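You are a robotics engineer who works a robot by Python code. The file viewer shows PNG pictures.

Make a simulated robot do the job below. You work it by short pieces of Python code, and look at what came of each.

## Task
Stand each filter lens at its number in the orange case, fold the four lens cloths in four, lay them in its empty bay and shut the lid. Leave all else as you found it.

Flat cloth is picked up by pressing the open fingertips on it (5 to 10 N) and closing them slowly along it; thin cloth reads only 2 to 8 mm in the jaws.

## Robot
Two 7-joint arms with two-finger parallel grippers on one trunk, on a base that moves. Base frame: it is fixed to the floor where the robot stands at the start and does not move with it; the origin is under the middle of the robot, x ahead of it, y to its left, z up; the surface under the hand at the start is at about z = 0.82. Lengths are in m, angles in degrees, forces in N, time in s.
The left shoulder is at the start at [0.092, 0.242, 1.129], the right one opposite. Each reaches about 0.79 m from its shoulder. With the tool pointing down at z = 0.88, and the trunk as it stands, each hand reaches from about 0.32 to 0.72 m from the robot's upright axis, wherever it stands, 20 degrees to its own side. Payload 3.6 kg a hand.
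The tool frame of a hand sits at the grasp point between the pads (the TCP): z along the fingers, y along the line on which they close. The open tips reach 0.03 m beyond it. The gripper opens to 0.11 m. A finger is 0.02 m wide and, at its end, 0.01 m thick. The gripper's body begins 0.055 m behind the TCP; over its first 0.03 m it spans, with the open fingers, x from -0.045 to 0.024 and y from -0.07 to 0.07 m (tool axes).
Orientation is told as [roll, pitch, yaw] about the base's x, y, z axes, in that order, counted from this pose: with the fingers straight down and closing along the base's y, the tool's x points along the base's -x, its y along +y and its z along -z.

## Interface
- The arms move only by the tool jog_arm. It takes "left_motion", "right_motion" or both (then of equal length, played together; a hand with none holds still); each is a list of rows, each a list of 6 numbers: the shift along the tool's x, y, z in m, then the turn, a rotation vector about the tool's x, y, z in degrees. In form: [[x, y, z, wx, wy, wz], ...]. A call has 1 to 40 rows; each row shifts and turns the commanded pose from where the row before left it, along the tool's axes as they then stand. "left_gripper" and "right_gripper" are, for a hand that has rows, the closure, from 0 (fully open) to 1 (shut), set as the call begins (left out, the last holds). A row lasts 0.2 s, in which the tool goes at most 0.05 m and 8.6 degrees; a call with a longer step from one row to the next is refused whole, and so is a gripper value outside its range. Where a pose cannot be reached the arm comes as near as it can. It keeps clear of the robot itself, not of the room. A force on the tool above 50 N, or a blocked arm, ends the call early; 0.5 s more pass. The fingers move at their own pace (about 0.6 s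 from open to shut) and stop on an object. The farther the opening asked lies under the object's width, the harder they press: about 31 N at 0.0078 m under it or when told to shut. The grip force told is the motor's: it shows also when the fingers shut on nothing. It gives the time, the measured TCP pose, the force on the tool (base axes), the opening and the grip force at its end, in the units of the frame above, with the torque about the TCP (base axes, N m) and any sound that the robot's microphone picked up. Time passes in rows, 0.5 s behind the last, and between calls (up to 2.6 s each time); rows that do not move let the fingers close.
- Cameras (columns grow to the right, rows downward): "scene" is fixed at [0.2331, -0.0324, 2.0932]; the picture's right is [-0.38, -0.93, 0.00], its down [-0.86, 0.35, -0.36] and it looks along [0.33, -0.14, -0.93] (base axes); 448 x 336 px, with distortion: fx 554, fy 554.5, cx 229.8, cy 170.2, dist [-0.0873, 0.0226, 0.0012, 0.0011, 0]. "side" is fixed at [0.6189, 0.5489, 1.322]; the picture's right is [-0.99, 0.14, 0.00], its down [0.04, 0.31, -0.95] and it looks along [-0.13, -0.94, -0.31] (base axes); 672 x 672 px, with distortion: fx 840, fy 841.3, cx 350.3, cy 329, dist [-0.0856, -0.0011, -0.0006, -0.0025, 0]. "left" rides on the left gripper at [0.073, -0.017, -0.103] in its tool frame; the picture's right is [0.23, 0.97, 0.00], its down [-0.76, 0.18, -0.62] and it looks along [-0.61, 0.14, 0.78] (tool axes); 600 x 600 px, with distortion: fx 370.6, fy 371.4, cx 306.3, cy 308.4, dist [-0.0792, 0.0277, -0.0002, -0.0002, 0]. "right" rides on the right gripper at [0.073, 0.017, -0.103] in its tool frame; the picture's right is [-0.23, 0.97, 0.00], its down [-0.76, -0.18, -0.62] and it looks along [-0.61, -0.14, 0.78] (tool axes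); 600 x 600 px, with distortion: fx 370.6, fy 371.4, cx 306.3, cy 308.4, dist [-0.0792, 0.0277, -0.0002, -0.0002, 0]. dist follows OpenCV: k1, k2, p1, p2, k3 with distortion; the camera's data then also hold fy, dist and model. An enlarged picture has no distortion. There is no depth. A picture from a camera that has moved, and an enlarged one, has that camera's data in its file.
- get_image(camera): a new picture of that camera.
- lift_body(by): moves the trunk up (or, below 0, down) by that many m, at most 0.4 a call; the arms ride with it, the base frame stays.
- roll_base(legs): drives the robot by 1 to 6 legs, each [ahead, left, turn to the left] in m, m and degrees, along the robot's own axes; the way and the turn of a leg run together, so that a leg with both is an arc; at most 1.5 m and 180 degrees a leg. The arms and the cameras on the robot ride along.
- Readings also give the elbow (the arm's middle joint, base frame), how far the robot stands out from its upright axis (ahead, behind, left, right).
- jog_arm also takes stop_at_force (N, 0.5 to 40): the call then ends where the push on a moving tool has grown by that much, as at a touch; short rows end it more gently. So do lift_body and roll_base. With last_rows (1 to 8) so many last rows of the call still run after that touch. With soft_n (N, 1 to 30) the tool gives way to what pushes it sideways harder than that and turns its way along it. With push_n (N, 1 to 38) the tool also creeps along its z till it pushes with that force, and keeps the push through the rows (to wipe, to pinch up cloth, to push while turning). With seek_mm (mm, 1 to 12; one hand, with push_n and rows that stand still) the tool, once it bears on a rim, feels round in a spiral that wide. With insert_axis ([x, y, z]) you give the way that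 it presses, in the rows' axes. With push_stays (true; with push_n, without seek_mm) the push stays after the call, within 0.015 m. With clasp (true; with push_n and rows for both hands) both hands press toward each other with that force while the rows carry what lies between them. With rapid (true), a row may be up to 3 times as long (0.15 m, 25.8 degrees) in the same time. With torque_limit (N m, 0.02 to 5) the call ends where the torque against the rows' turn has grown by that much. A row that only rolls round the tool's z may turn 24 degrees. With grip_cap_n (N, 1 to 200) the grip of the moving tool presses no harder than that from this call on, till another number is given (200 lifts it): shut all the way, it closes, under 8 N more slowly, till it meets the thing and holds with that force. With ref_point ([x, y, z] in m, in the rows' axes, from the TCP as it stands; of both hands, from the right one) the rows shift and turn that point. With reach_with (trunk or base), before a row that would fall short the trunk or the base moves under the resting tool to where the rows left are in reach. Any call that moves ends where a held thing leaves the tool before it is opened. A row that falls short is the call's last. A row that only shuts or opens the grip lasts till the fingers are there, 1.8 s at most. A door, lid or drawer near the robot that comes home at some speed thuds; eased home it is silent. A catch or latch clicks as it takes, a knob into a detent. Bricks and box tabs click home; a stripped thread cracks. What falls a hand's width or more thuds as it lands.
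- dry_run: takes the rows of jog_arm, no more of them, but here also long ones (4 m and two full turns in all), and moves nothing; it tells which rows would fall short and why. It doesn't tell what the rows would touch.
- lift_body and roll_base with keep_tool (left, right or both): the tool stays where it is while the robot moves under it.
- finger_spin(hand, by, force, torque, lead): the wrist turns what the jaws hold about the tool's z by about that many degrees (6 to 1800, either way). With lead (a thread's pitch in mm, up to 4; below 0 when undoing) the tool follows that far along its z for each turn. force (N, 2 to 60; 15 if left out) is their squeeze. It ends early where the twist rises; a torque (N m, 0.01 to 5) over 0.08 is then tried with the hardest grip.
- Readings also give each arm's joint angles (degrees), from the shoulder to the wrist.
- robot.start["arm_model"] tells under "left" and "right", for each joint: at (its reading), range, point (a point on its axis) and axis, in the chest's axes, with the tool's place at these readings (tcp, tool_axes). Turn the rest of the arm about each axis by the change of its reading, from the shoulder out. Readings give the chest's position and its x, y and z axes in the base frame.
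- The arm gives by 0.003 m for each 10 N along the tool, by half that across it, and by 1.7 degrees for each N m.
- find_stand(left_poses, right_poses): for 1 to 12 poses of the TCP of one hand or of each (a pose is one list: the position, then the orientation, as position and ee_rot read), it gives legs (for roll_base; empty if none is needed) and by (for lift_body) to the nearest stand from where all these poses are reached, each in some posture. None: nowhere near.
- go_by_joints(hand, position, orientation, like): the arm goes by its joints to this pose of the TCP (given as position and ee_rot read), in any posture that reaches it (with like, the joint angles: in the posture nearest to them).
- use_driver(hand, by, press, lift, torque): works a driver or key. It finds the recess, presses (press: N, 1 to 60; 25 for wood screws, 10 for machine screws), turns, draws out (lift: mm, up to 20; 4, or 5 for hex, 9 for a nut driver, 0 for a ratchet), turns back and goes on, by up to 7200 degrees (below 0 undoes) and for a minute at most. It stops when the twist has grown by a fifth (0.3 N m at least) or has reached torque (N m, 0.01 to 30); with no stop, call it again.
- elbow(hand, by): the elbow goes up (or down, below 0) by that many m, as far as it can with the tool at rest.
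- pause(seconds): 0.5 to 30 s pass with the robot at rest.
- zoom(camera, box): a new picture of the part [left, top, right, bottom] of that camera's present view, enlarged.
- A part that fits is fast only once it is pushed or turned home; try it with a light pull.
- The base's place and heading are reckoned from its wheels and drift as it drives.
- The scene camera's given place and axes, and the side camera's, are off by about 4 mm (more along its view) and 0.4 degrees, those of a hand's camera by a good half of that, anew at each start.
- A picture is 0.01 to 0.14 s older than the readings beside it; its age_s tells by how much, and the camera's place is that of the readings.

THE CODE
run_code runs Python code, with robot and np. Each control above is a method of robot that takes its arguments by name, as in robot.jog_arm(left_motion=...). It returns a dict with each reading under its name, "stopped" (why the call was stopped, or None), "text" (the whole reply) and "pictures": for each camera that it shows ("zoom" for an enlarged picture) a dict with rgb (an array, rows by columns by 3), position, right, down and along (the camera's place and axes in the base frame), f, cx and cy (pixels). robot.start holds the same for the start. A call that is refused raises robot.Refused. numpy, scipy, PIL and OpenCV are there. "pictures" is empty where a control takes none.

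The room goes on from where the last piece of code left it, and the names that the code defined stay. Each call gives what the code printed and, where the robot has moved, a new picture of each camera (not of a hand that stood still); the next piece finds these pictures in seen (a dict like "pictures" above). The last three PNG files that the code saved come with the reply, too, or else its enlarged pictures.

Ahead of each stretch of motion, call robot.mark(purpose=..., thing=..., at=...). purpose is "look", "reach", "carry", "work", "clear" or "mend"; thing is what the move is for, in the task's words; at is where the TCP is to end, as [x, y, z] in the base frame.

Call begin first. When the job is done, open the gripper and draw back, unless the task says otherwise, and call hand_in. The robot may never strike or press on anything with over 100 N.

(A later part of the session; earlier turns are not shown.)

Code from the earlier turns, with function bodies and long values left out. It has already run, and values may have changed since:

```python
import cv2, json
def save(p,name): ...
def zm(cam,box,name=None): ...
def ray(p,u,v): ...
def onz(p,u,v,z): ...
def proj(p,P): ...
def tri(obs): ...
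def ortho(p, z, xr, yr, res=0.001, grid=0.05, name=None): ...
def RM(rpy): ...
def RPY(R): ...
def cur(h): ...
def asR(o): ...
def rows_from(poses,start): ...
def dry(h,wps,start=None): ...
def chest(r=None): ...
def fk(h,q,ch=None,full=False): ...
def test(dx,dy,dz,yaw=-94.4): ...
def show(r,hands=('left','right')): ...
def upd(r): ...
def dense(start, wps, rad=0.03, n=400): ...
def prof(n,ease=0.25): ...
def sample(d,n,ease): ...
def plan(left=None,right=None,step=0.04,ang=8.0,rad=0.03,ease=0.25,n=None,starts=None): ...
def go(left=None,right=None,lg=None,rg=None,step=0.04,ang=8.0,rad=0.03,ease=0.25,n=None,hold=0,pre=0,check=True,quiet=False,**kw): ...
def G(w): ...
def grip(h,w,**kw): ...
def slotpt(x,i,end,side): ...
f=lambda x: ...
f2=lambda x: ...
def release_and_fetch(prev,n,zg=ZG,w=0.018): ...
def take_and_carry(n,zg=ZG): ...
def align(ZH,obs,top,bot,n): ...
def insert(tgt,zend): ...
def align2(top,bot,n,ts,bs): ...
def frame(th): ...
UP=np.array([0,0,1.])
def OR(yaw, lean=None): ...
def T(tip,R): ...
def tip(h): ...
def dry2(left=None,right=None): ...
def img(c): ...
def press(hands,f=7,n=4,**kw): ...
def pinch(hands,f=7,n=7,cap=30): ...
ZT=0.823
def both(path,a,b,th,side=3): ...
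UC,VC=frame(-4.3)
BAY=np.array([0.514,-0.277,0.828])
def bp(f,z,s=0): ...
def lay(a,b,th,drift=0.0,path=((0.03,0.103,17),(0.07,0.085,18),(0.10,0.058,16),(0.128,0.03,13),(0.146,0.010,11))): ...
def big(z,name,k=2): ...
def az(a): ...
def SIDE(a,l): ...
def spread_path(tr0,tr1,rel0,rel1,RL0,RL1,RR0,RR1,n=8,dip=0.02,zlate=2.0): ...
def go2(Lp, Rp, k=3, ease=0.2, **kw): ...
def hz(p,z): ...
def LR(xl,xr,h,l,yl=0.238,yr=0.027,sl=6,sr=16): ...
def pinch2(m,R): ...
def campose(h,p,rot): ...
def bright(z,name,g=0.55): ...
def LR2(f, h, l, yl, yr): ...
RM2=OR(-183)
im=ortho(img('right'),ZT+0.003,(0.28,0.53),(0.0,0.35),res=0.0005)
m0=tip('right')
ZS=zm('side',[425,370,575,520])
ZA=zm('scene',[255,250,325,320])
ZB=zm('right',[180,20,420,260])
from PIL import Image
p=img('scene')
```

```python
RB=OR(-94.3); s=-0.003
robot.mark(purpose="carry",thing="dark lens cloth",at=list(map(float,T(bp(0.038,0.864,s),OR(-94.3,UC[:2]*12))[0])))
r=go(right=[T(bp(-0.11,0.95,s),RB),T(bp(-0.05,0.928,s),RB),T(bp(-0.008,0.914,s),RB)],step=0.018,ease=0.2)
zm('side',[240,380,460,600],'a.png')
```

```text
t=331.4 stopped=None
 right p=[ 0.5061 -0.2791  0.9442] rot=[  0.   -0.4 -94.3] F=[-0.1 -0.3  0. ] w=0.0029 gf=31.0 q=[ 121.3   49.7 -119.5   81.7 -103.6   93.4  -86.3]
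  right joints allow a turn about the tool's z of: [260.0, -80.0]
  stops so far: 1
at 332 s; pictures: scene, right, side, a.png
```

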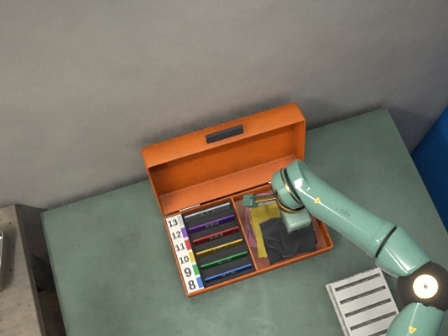

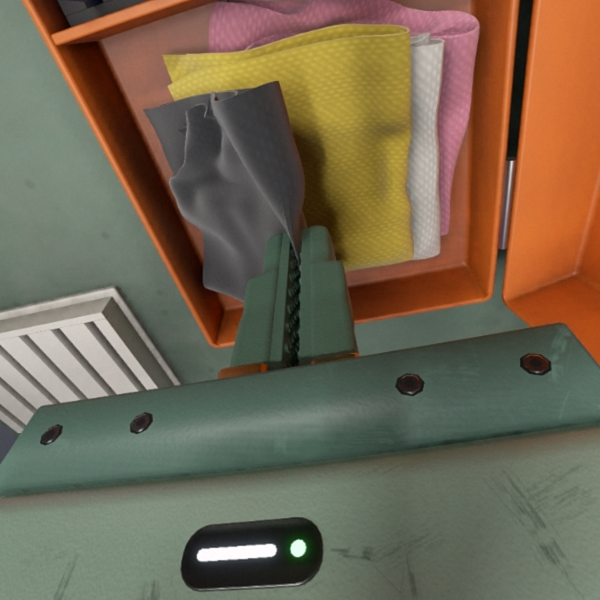

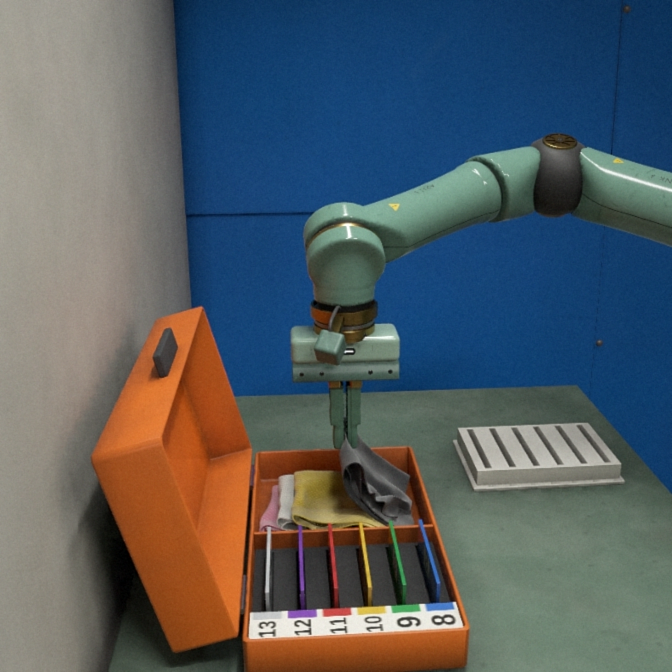

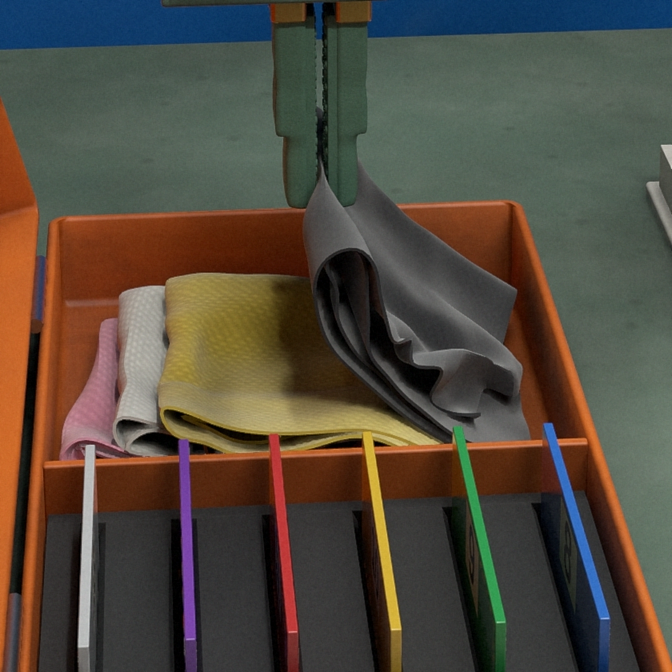

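```python
r=go(right=[T(bp(0.018,0.892,s),OR(-94.3,UC[:2]*8)), T(bp(0.038,0.866,s),OR(-94.3,UC[:2]*12))],step=0.012,ease=0.2)
zm('side',[240,400,440,600],'a.png')
```

```text
t=333.6 stopped=None
 right p=[ 0.5574 -0.2826  0.8951] rot=[-11.7   0.2 -94.4] F=[ 0.1 -0.7  0. ] w=0.0029 gf=30.7 q=[ 107.6   29.3 -121.9   40.5  -95.   105.5 -112.8]
  right joints allow a turn about the tool's z of: [280.0, -50.0]
  stops so far: 1
at 334 s; pictures: scene, right, side, a.png
```

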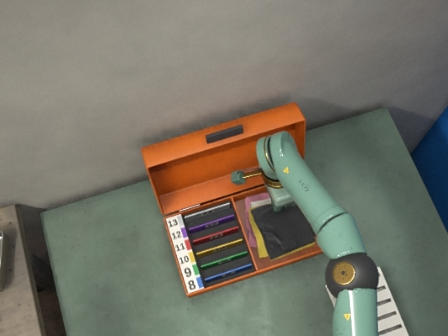

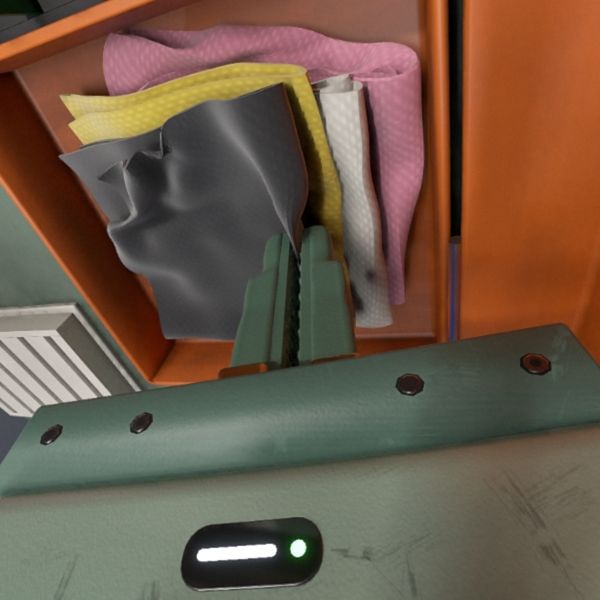

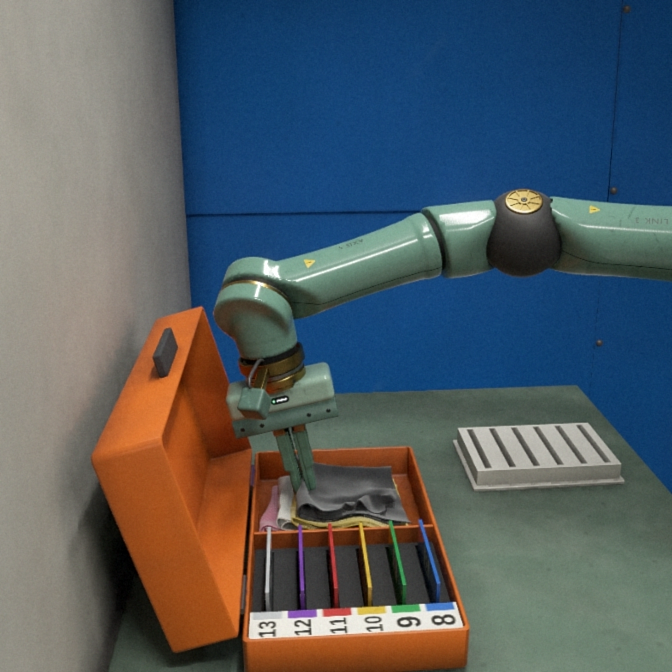

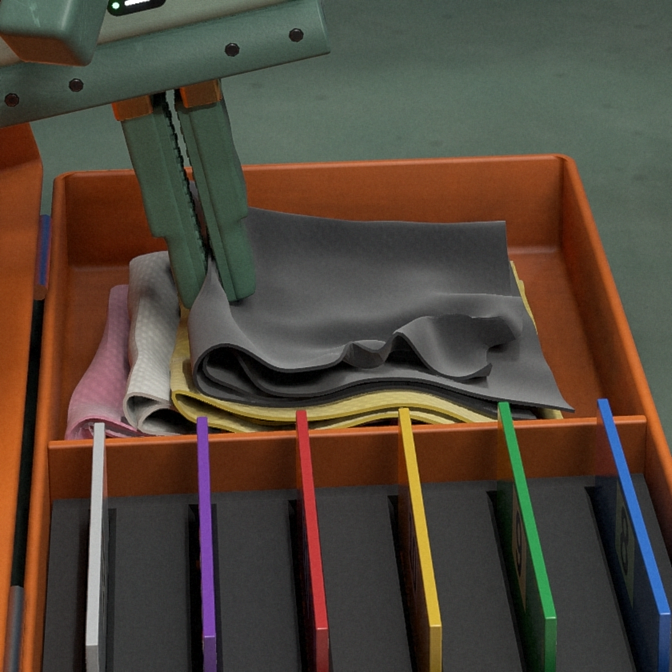

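```python
z1=zm('right',[30,60,330,360],'a.png')
z2=zm('side',[310,445,422,557],'b.png')
ortho(img('right'),0.86,(0.40,0.64),(-0.39,-0.15),res=0.0004,name='c.png')
```

```text
at 334 s; pictures: a.png, b.png, c.png
```

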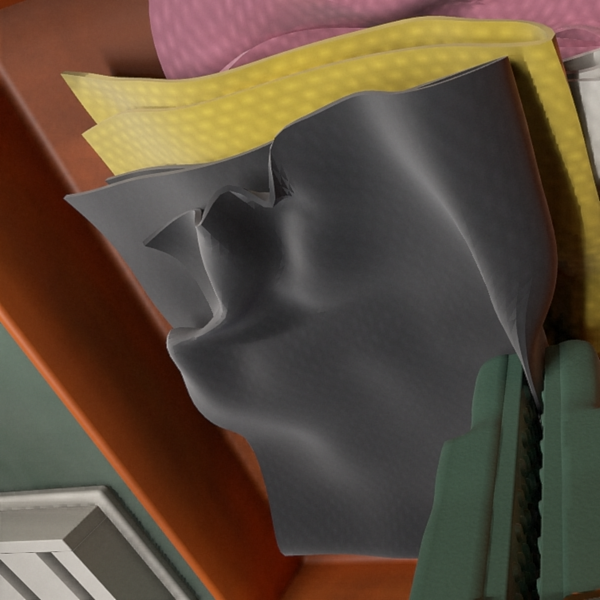

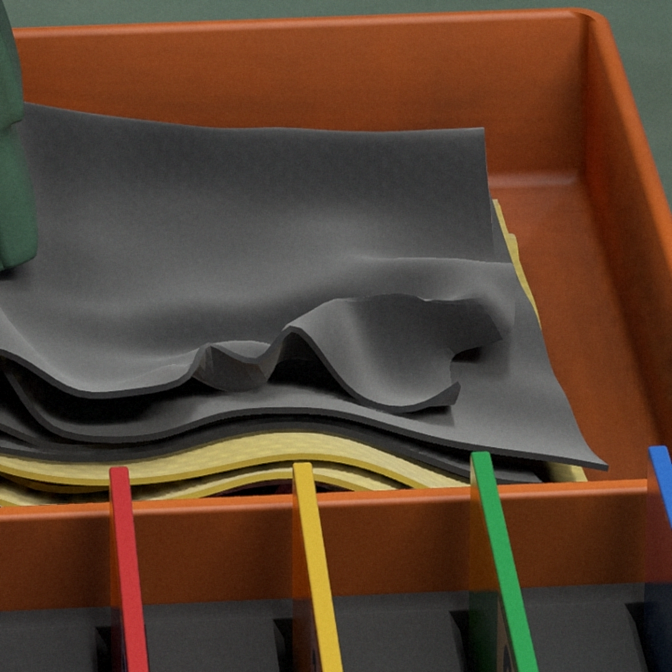

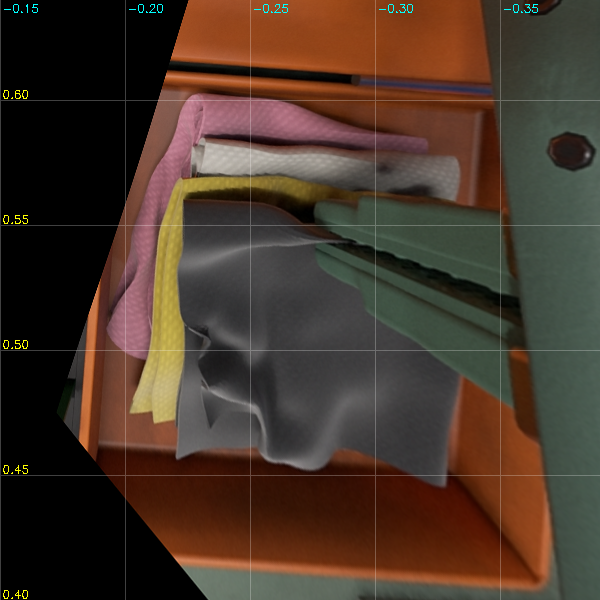

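```python
z1=zm('right',[80,110,200,230],'a.png'); bright(z1,'a.png')
z2=zm('side',[310,445,422,557],'b.png'); 
im=z2['rgb'][230:490,150:640].astype(float)
im=np.clip((im/150)**0.8*255,0,255).astype(np.uint8)
Image.fromarray(im).resize((980,520),Image.LANCZOS).save('b.png')
za=zm('right',[30,60,330,360],'c.png')
for nm,a,b in [('top corner',(143,245),(458,387)),('2nd corner',(65,197),(606,467)),('flap top',(277,137),(205,348)),('peak',(228,190),(290,330)),('near fold',(507,58),(0,352)),('far corner',(283,553),(484,128))]:
    print(nm,tri([(za,*a),(z2,*b)]))
```

```text
top corner (array([ 0.4667, -0.2341,  0.8577]), [0.0005, 0.0005])
2nd corner (array([ 0.4422, -0.2214,  0.8462]), [0.0, 0.0])
flap top (array([ 0.5173, -0.2229,  0.8732]), [0.0033, 0.0033])
peak (array([ 0.5012, -0.2286,  0.8719]), [0.0035, 0.0035])
near fold (array([ 0.5576, -0.2229,  0.8752]), [0.007, 0.007])
far corner (array([ 0.4444, -0.3284,  0.859 ]), [0.0003, 0.0003])
at 334 s; pictures: a.png, b.png, c.png
```

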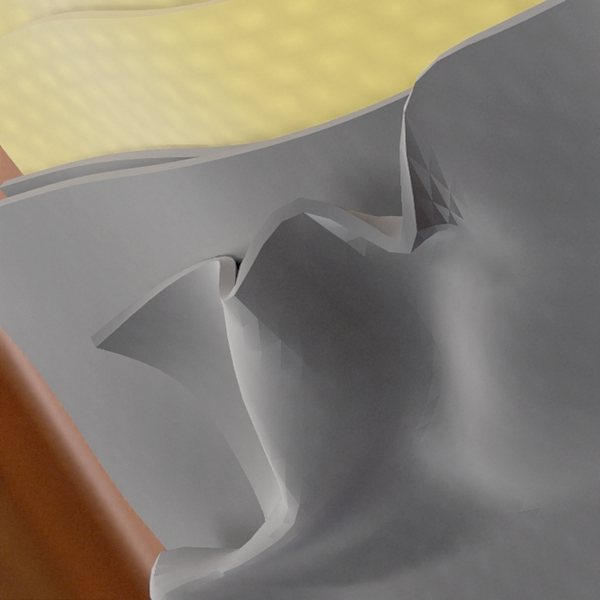

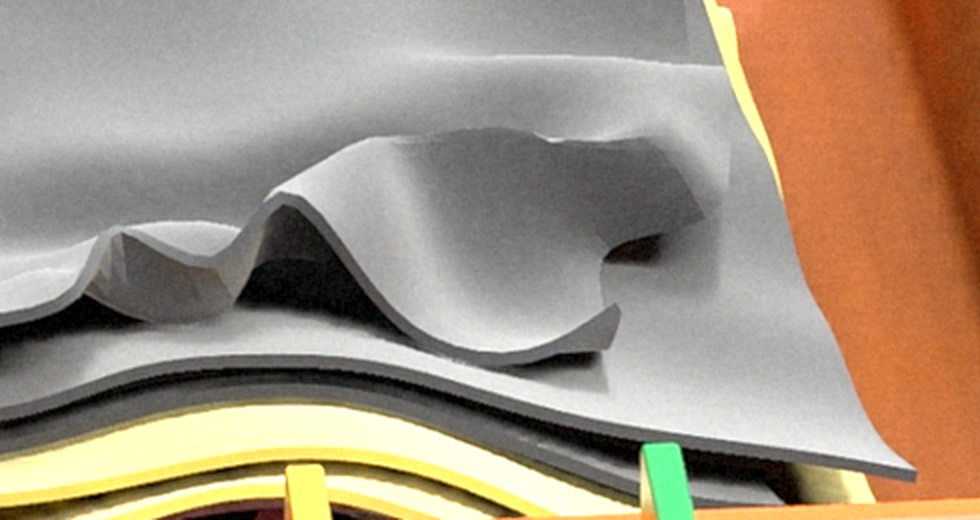

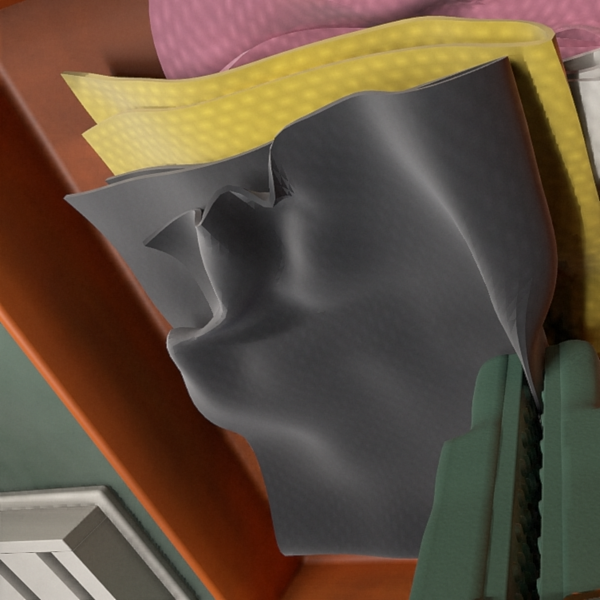

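```python
Rr=OR(-94.3,UC[:2]*5)
tgt=T(bp(0.036,0.912,s),Rr)
robot.mark(purpose="clear",thing="dark lens cloth",at=list(map(float,tgt[0])))
r=go(right=[T(bp(0.041,0.885,s),OR(-94.3,UC[:2]*11)),tgt],rg=G(0.024),pre=2,grip_cap_n=200,step=0.012,ease=0.2)
za=zm('right',[60,30,360,330],'a.png')
z2=zm('side',[285,435,425,575],'b.png')
ortho(img('right'),0.855,(0.40,0.64),(-0.39,-0.15),res=0.0004,name='c.png')
```

```text
t=335.8 stopped=None
 right p=[ 0.5527 -0.2831  0.9423] rot=[ -5.4   0.3 -94.1] F=[ 0.3 -0.7 -0.6] w=0.0241 gf=0.2 q=[ 115.9   37.  -120.3   56.3  -97.5  101.  -103.2]
  right joints allow a turn about the tool's z of: [280.0, -60.0]
  stops so far: 1
at 336 s; pictures: scene, right, side, a.png, b.png, c.png
```

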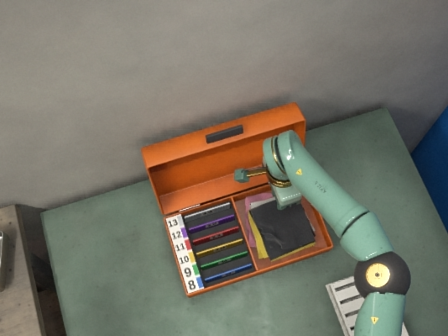

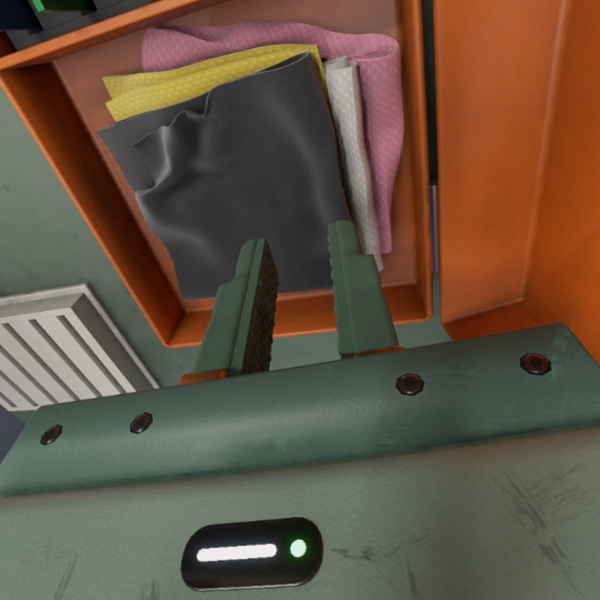

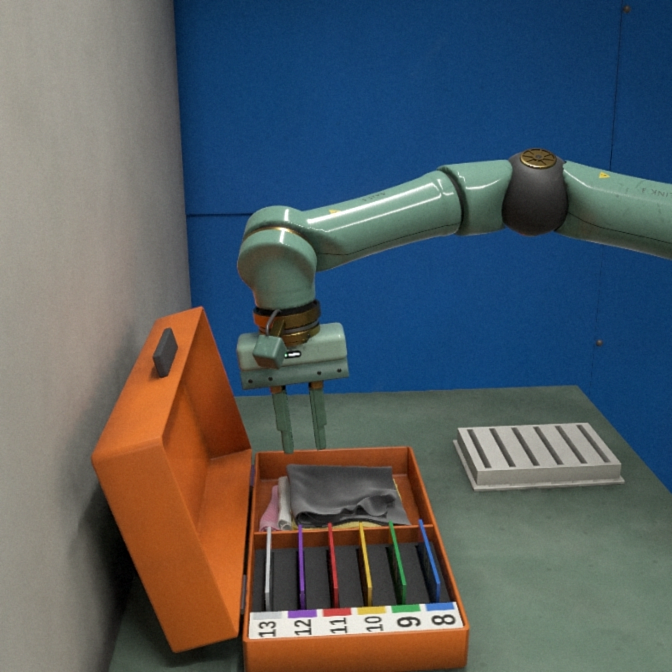

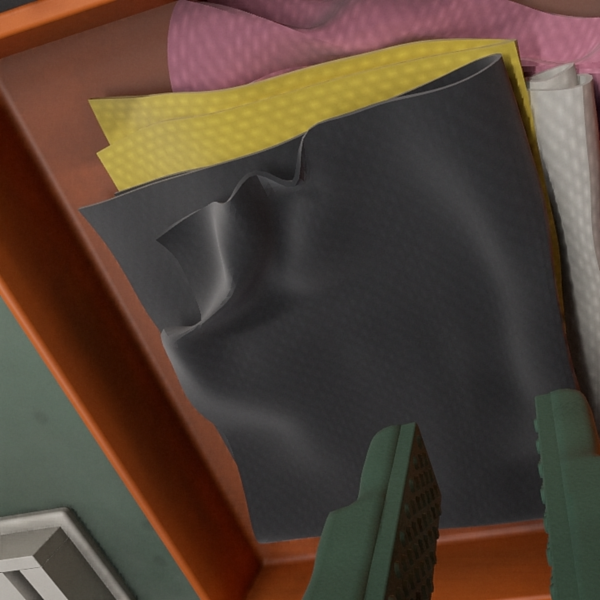

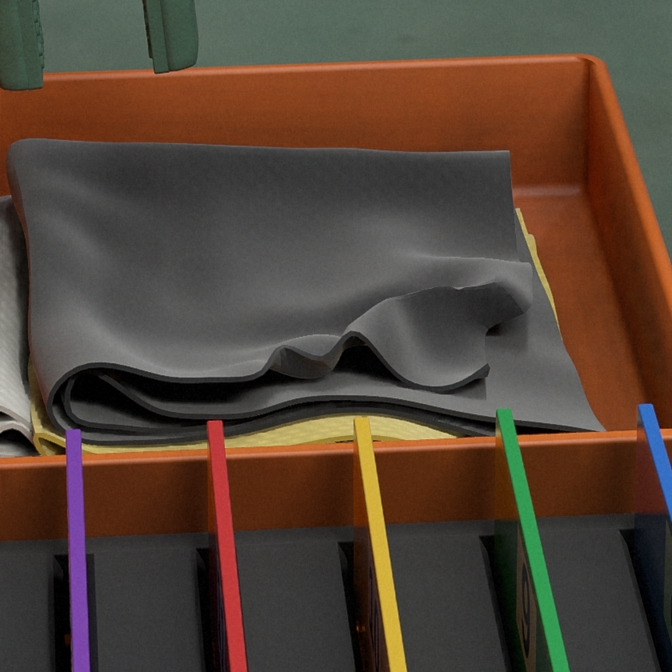

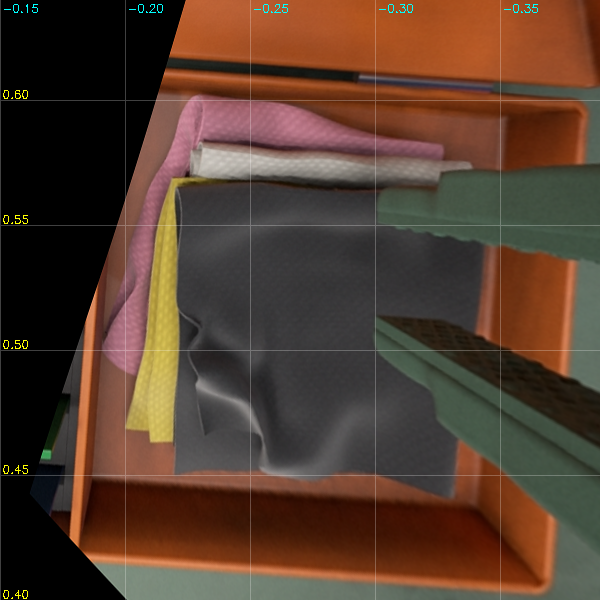

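```python
for nm,a,b in [('top corner',(157,240),(488,368)),('2nd corner',(80,207),(603,430)),('edge low',(205,207),(430,388)),('peak',(255,174),(352,333)),('dip',(295,181),(312,376)),('flap top',(312,125),(280,346)),('front dip',(197,325),(487,332)),('front crest',(162,332),(530,290)),('ridge',(230,288),(450,288)),('far corner',(258,542),(510,152)),('near fold',(497,55),(50,405))]:
    P,e=tri([(za,*a),(z2,*b)])
    print(nm,P,e, 'bay f,s', np.round([(P-np.r_[BAY[:2],0])@UC,(P-np.r_[BAY[:2],0])@VC],4))
print(UC,VC,BAY)
```

```text
top corner [ 0.4668 -0.232   0.8556] [0.0001, 0.0001] bay f,s [-0.0505  0.0413]
2nd corner [ 0.443  -0.2198  0.8445] [0.0004, 0.0004] bay f,s [-0.0751  0.0517]
edge low [ 0.4814 -0.2291  0.8528] [0.0009, 0.0009] bay f,s [-0.0361  0.0454]
peak [ 0.5024 -0.2252  0.8692] [0.0037, 0.0037] bay f,s [-0.0154  0.0508]
dip [ 0.5086 -0.2299  0.8575] [0.0014, 0.0014] bay f,s [-0.0089  0.0466]
flap top [ 0.5198 -0.2201  0.8705] [0.0041, 0.0041] bay f,s [0.0015 0.0572]
front dip [ 0.4621 -0.256   0.8511] [0.0006, 0.0006] bay f,s [-0.0533  0.017 ]
front crest [ 0.4545 -0.2536  0.861 ] [0.0019, 0.0019] bay f,s [-0.0611  0.0189]
ridge [ 0.4776 -0.2482  0.8641] [0.0057, 0.0057] bay f,s [-0.0385  0.026 ]
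far corner [ 0.4434 -0.3288  0.8583] [0.0001, 0.0001] bay f,s [-0.0665 -0.0569]
near fold [ 0.5662 -0.22    0.8617] [0.0008, 0.0008] bay f,s [0.0478 0.0608]
[ 0.9972 -0.075   0.    ] [0.075  0.9972 0.    ] [ 0.514 -0.277  0.828]
at 336 s; pictures: none, as the robot has not moved
```

```python
dS=-0.982*UC+0.19*VC; dS/=np.linalg.norm(dS)
Bf=bp(0.018,0.852,0.024)
def spread_pose(w,lean,zb):
    R=OR(-105.3,dS[:2]*lean)
    B=Bf.copy(); B[2]=zb
    c=B-R[:,1]*(w/2+0.005)
    return T(c,R)
w0=0.053
pS=spread_pose(w0,6,0.852)
print(pS[0],pS[1][:,1],dS)
robot.mark(purpose="mend",thing="puckered corner of the dark lens cloth",at=list(map(float,pS[0])))
r=go(right=[spread_pose(w0,5,0.895),spread_pose(w0,6,0.872)],rg=G(w0),step=0.02,ease=0.25)
za=zm('right',[170,120,410,360],'a.png')
z2=zm('side',[285,435,425,575],'b.png')
```

```text
[ 0.5005 -0.2453  0.8785] [ 0.9593 -0.2624  0.1045] [-0.9648  0.263   0.    ]
t=337.4 stopped=None
 right p=[ 0.5006 -0.2452  0.898 ] rot=[   6.3   -0.1 -105.2] F=[-0.1 -0.3  0.1] w=0.0531 gf=0.1 q=[ 116.8   50.1 -119.4   91.3 -109.    81.2  -58.8]
  right joints allow a turn about the tool's z of: [240.0, -110.0]
  stops so far: 1
at 337 s; pictures: scene, right, side, a.png, b.png
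```

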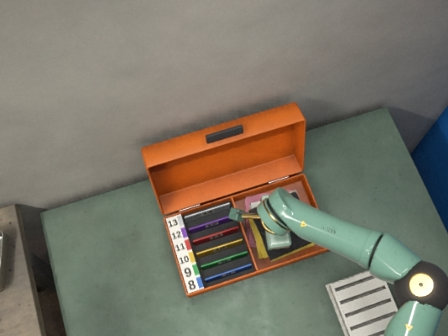

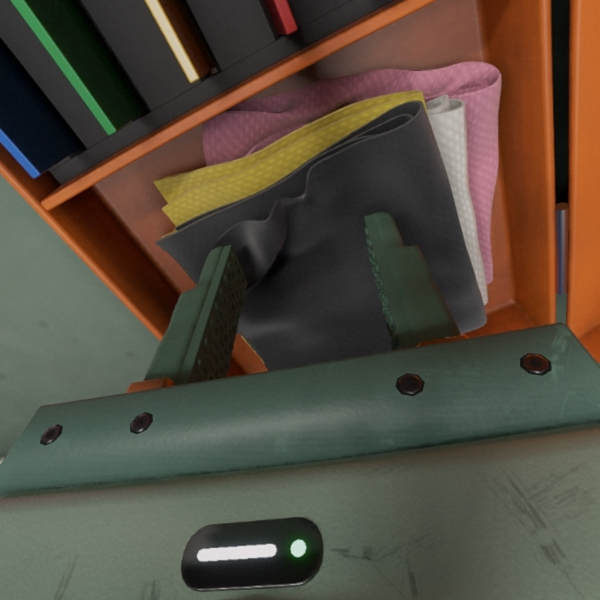

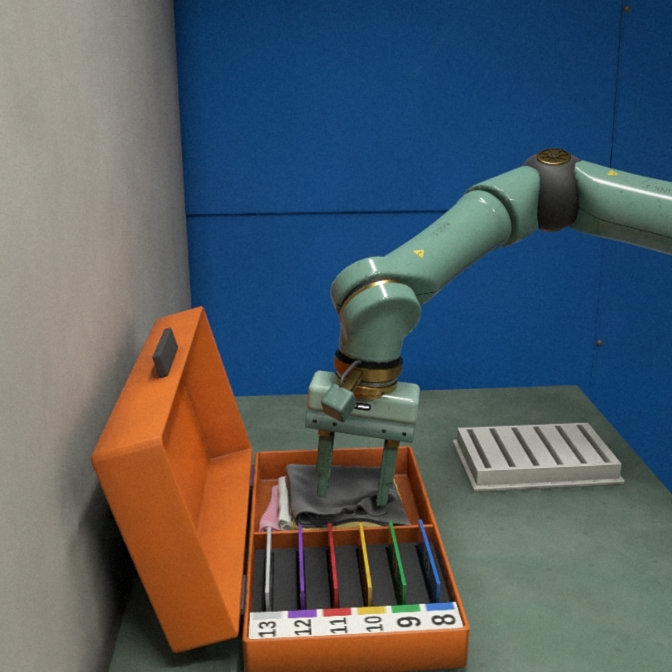

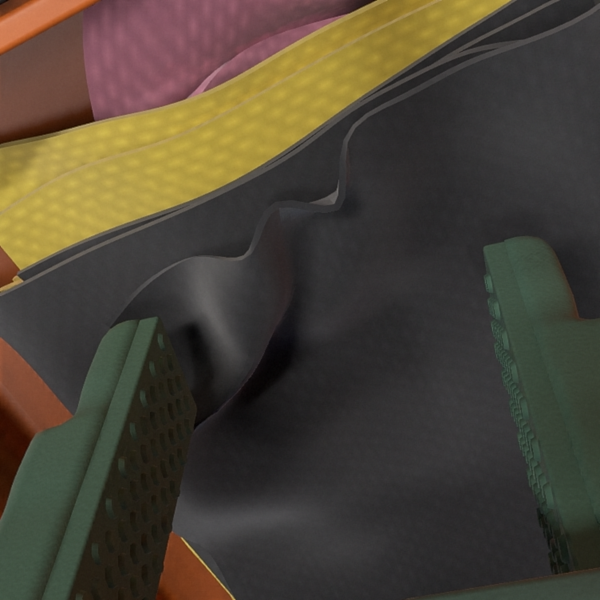

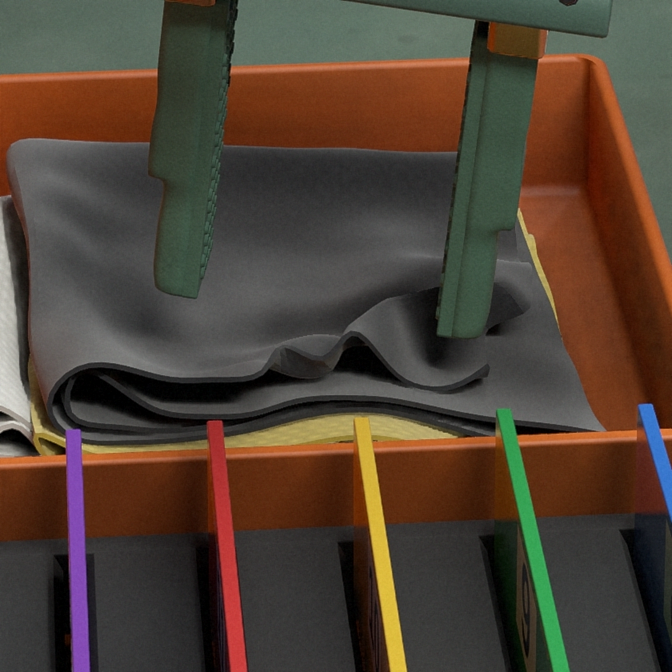

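```python
Bf=bp(0.020,0.852,0.024)
r=go(right=[spread_pose(w0,6,0.850)],step=0.006,ease=0.2,hold=2,stop_at_force=4)
za=zm('right',[170,120,410,360],'a.png')
z2=zm('side',[285,435,425,575],'b.png')
```

```text
t=339.0 stopped=None
 right p=[ 0.5022 -0.2457  0.8773] rot=[   5.8    0.  -105.1] F=[0.1 0.  1.7] w=0.0528 gf=0.1 q=[ 113.8   49.4 -119.2   89.6 -108.8   79.   -58.6]
  left_mean force: [0.07, -0.06, -0.11]
  right_mean force: [0.05, -0.16, 1.38]
  right joints allow a turn about the tool's z of: [240.0, -110.0]
  stops so far: 1
at 339 s; pictures: scene, right, side, a.png, b.png
```

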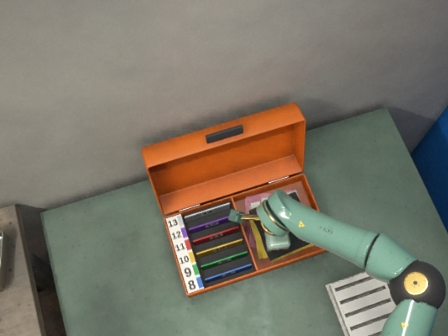

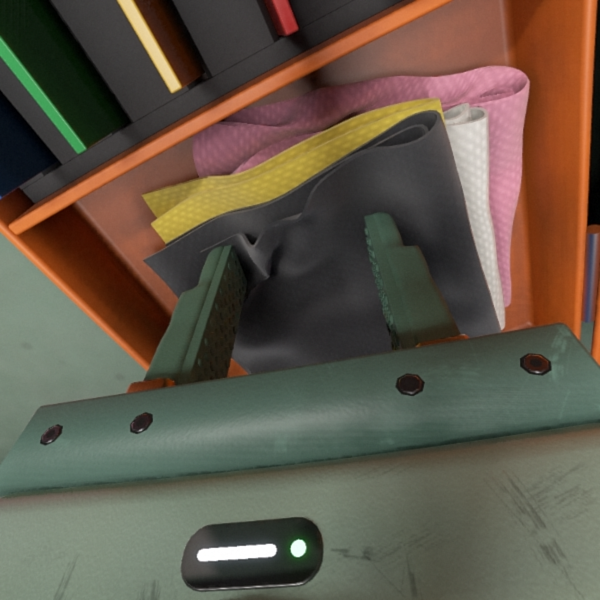

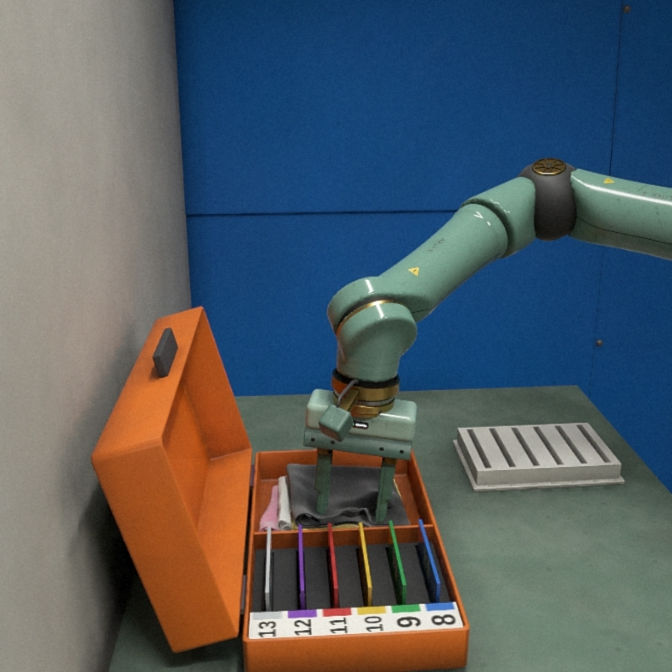

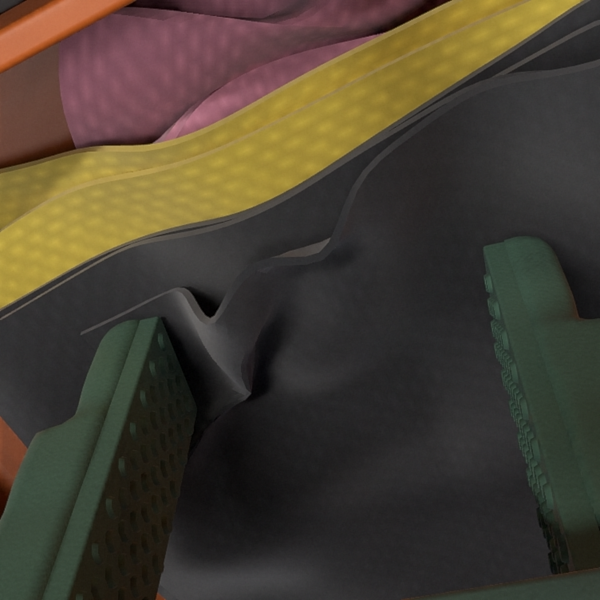

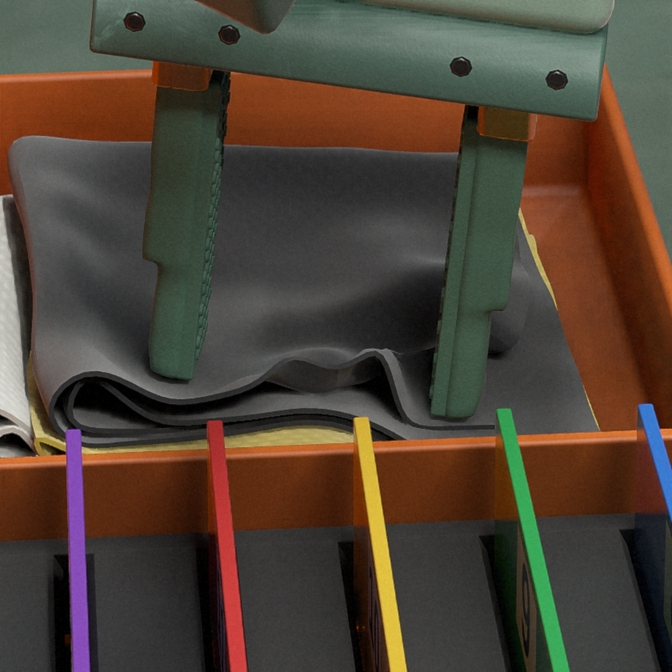

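```python
r=go(right=[spread_pose(w0+0.004,6,0.848)],n=1)
r=go(right=[spread_pose(w0+0.011,6,0.8475)],n=1,rg=G(w0+0.008))
r=go(right=[spread_pose(w0+0.017,6.5,0.8475)],n=1,rg=G(w0+0.016))
za=zm('right',[130,120,410,400],'a.png')
z2=zm('side',[285,435,425,575],'b.png')
```

```text
t=339.7 stopped=None
 right p=[ 0.501  -0.2456  0.8753] rot=[   6.1    0.  -105.6] F=[1.1 0.  3.6] w=0.0528 gf=0.1 q=[ 113.6   49.6 -119.2   90.2 -109.4   78.6  -57.4]
  right joints allow a turn about the tool's z of: [240.0, -110.0]
  stops so far: 1
t=340.4 stopped=None
 right p=[ 0.4982 -0.244   0.8739] rot=[   6.     0.  -105.5] F=[ 1.7 -1.3  5.6] w=0.0603 gf=0.0 q=[ 113.6   49.8 -119.2   90.9 -109.7   78.5  -56.8]
  right joints allow a turn about the tool's z of: [240.0, -110.0]
  stops so far: 1
t=341.1 stopped=None
 right p=[ 0.4933 -0.2426  0.8731] rot=[   6.4    0.  -105.1] F=[ 1.6 -0.6  5.5] w=0.0690 gf=0.0 q=[ 113.8   50.5 -119.4   92.8 -110.6   78.2  -55.8]
  right joints allow a turn about the tool's z of: [250.0, -120.0]
  stops so far: 1
at 341 s; pictures: scene, right, side, a.png, b.png
```

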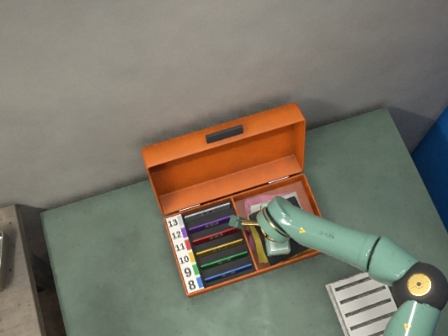

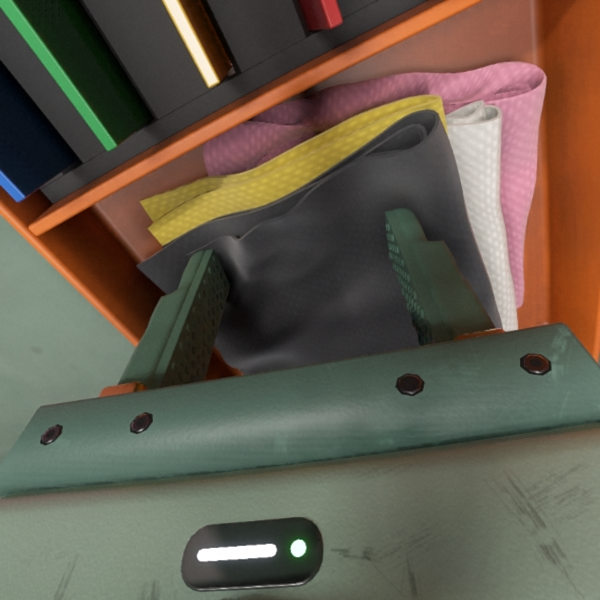

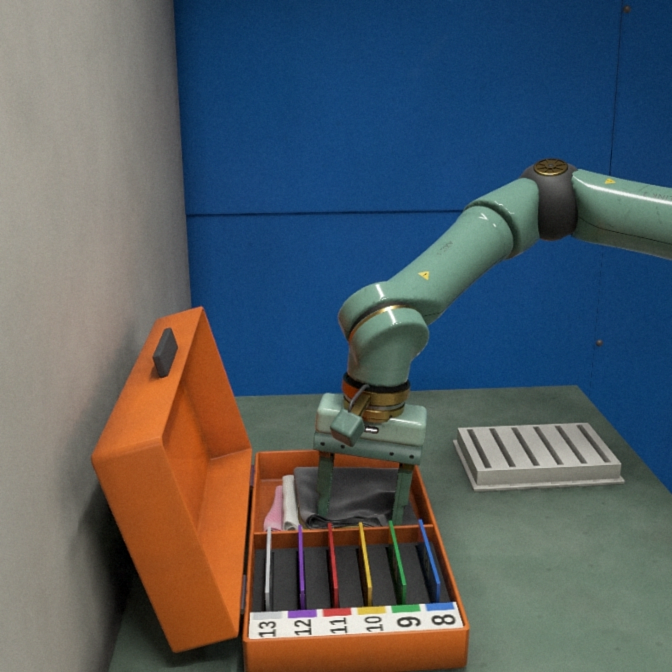

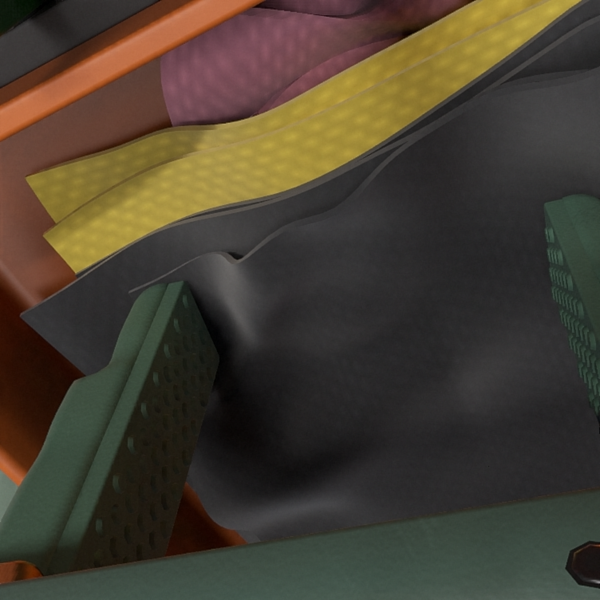

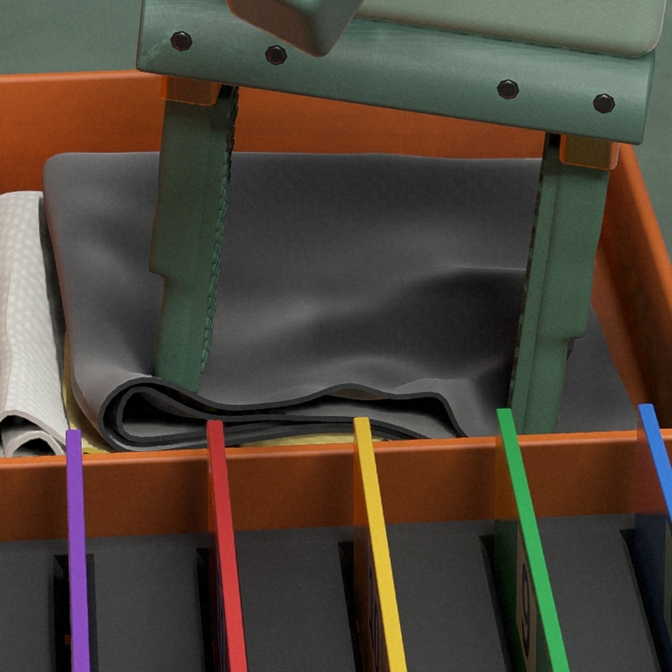

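```python
Bf=Bf-dS*0.008
r=go(right=[spread_pose(w0+0.023,6,0.8470)],n=1,rg=G(w0+0.023))
Bf=Bf-dS*0.005
r=go(right=[spread_pose(w0+0.023,6,0.8478)],n=2)
za=zm('right',[100,80,460,440],'a.png')
z2=zm('side',[285,435,425,575],'b.png')
```

```text
t=341.9 stopped=None
 right p=[ 0.4981 -0.2446  0.8729] rot=[   5.6    0.  -105.2] F=[-1.7  0.5  6.4] w=0.0760 gf=0.1 q=[ 113.3   49.7 -119.2   90.4 -109.3   78.5  -57.7]
  right joints allow a turn about the tool's z of: [240.0, -110.0]
  stops so far: 1
t=342.6 stopped=None
 right p=[ 0.504  -0.2457  0.8732] rot=[   6.    -0.1 -105.2] F=[-2.  -0.4  6.3] w=0.0763 gf=0.0 q=[ 113.1   49.  -119.    89.  -109.2   78.4  -58.3]
  right joints allow a turn about the tool's z of: [240.0, -110.0]
  stops so far: 1
at 343 s; pictures: scene, right, side, a.png, b.png
```

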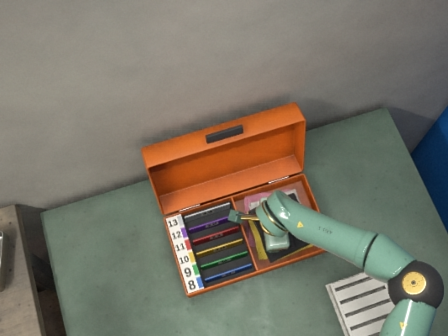

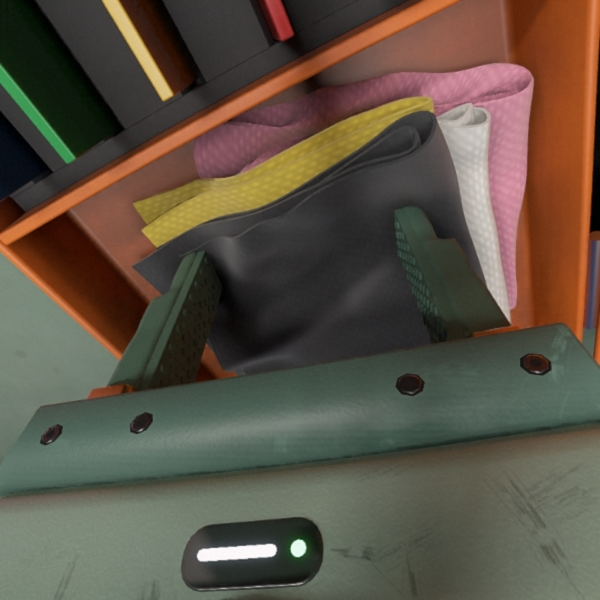

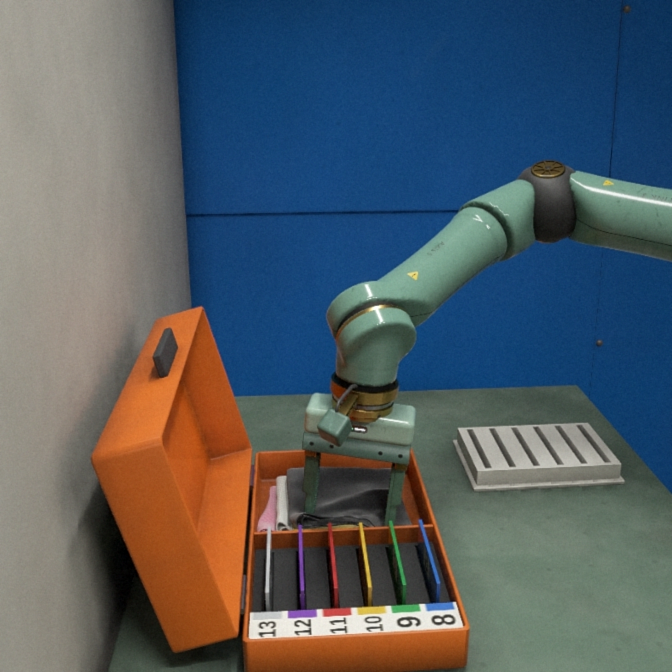

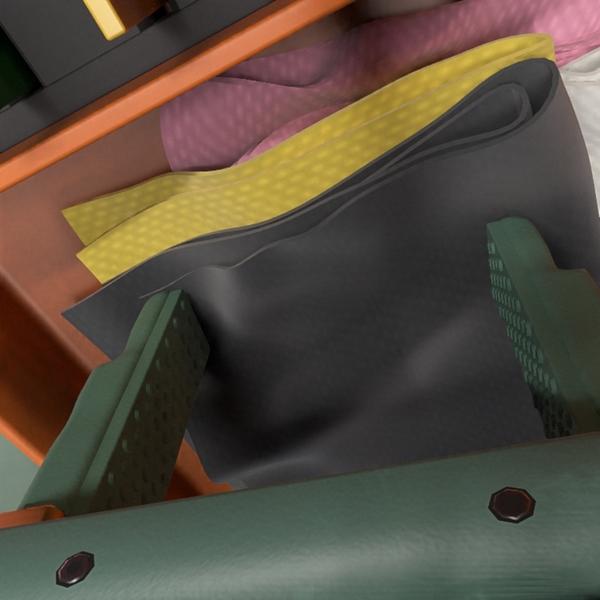

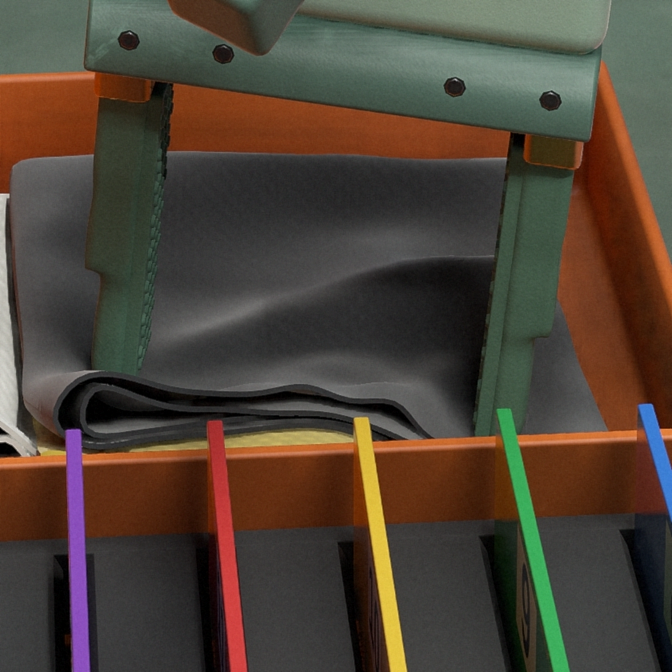

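```python
Rn=OR(-97,dS[:2]*8)
tgt=T(bp(-0.01,0.955,0.02),Rn)
robot.mark(purpose="clear",thing="dark lens cloth",at=list(map(float,tgt[0])))
r=go(right=[spread_pose(w0+0.023,6,0.885),tgt],step=0.02,ease=0.3)
za=zm('right',[90,10,450,370],'a.png')
z2=zm('side',[245,410,435,600],'b.png')
ortho(img('right'),0.85,(0.40,0.64),(-0.39,-0.15),res=0.0004,name='c.png')
```

```text
t=344.6 stopped=None
 right p=[ 0.502  -0.2551  0.9819] rot=[  8.1  -1.2 -97.2] F=[ 0.  -0.6 -0.1] w=0.0760 gf=0.0 q=[ 127.3   51.7 -118.9   92.2 -108.2   91.   -73.1]
  right joints allow a turn about the tool's z of: [250.0, -100.0]
  stops so far: 1
at 345 s; pictures: scene, right, side, a.png, b.png, c.png
```

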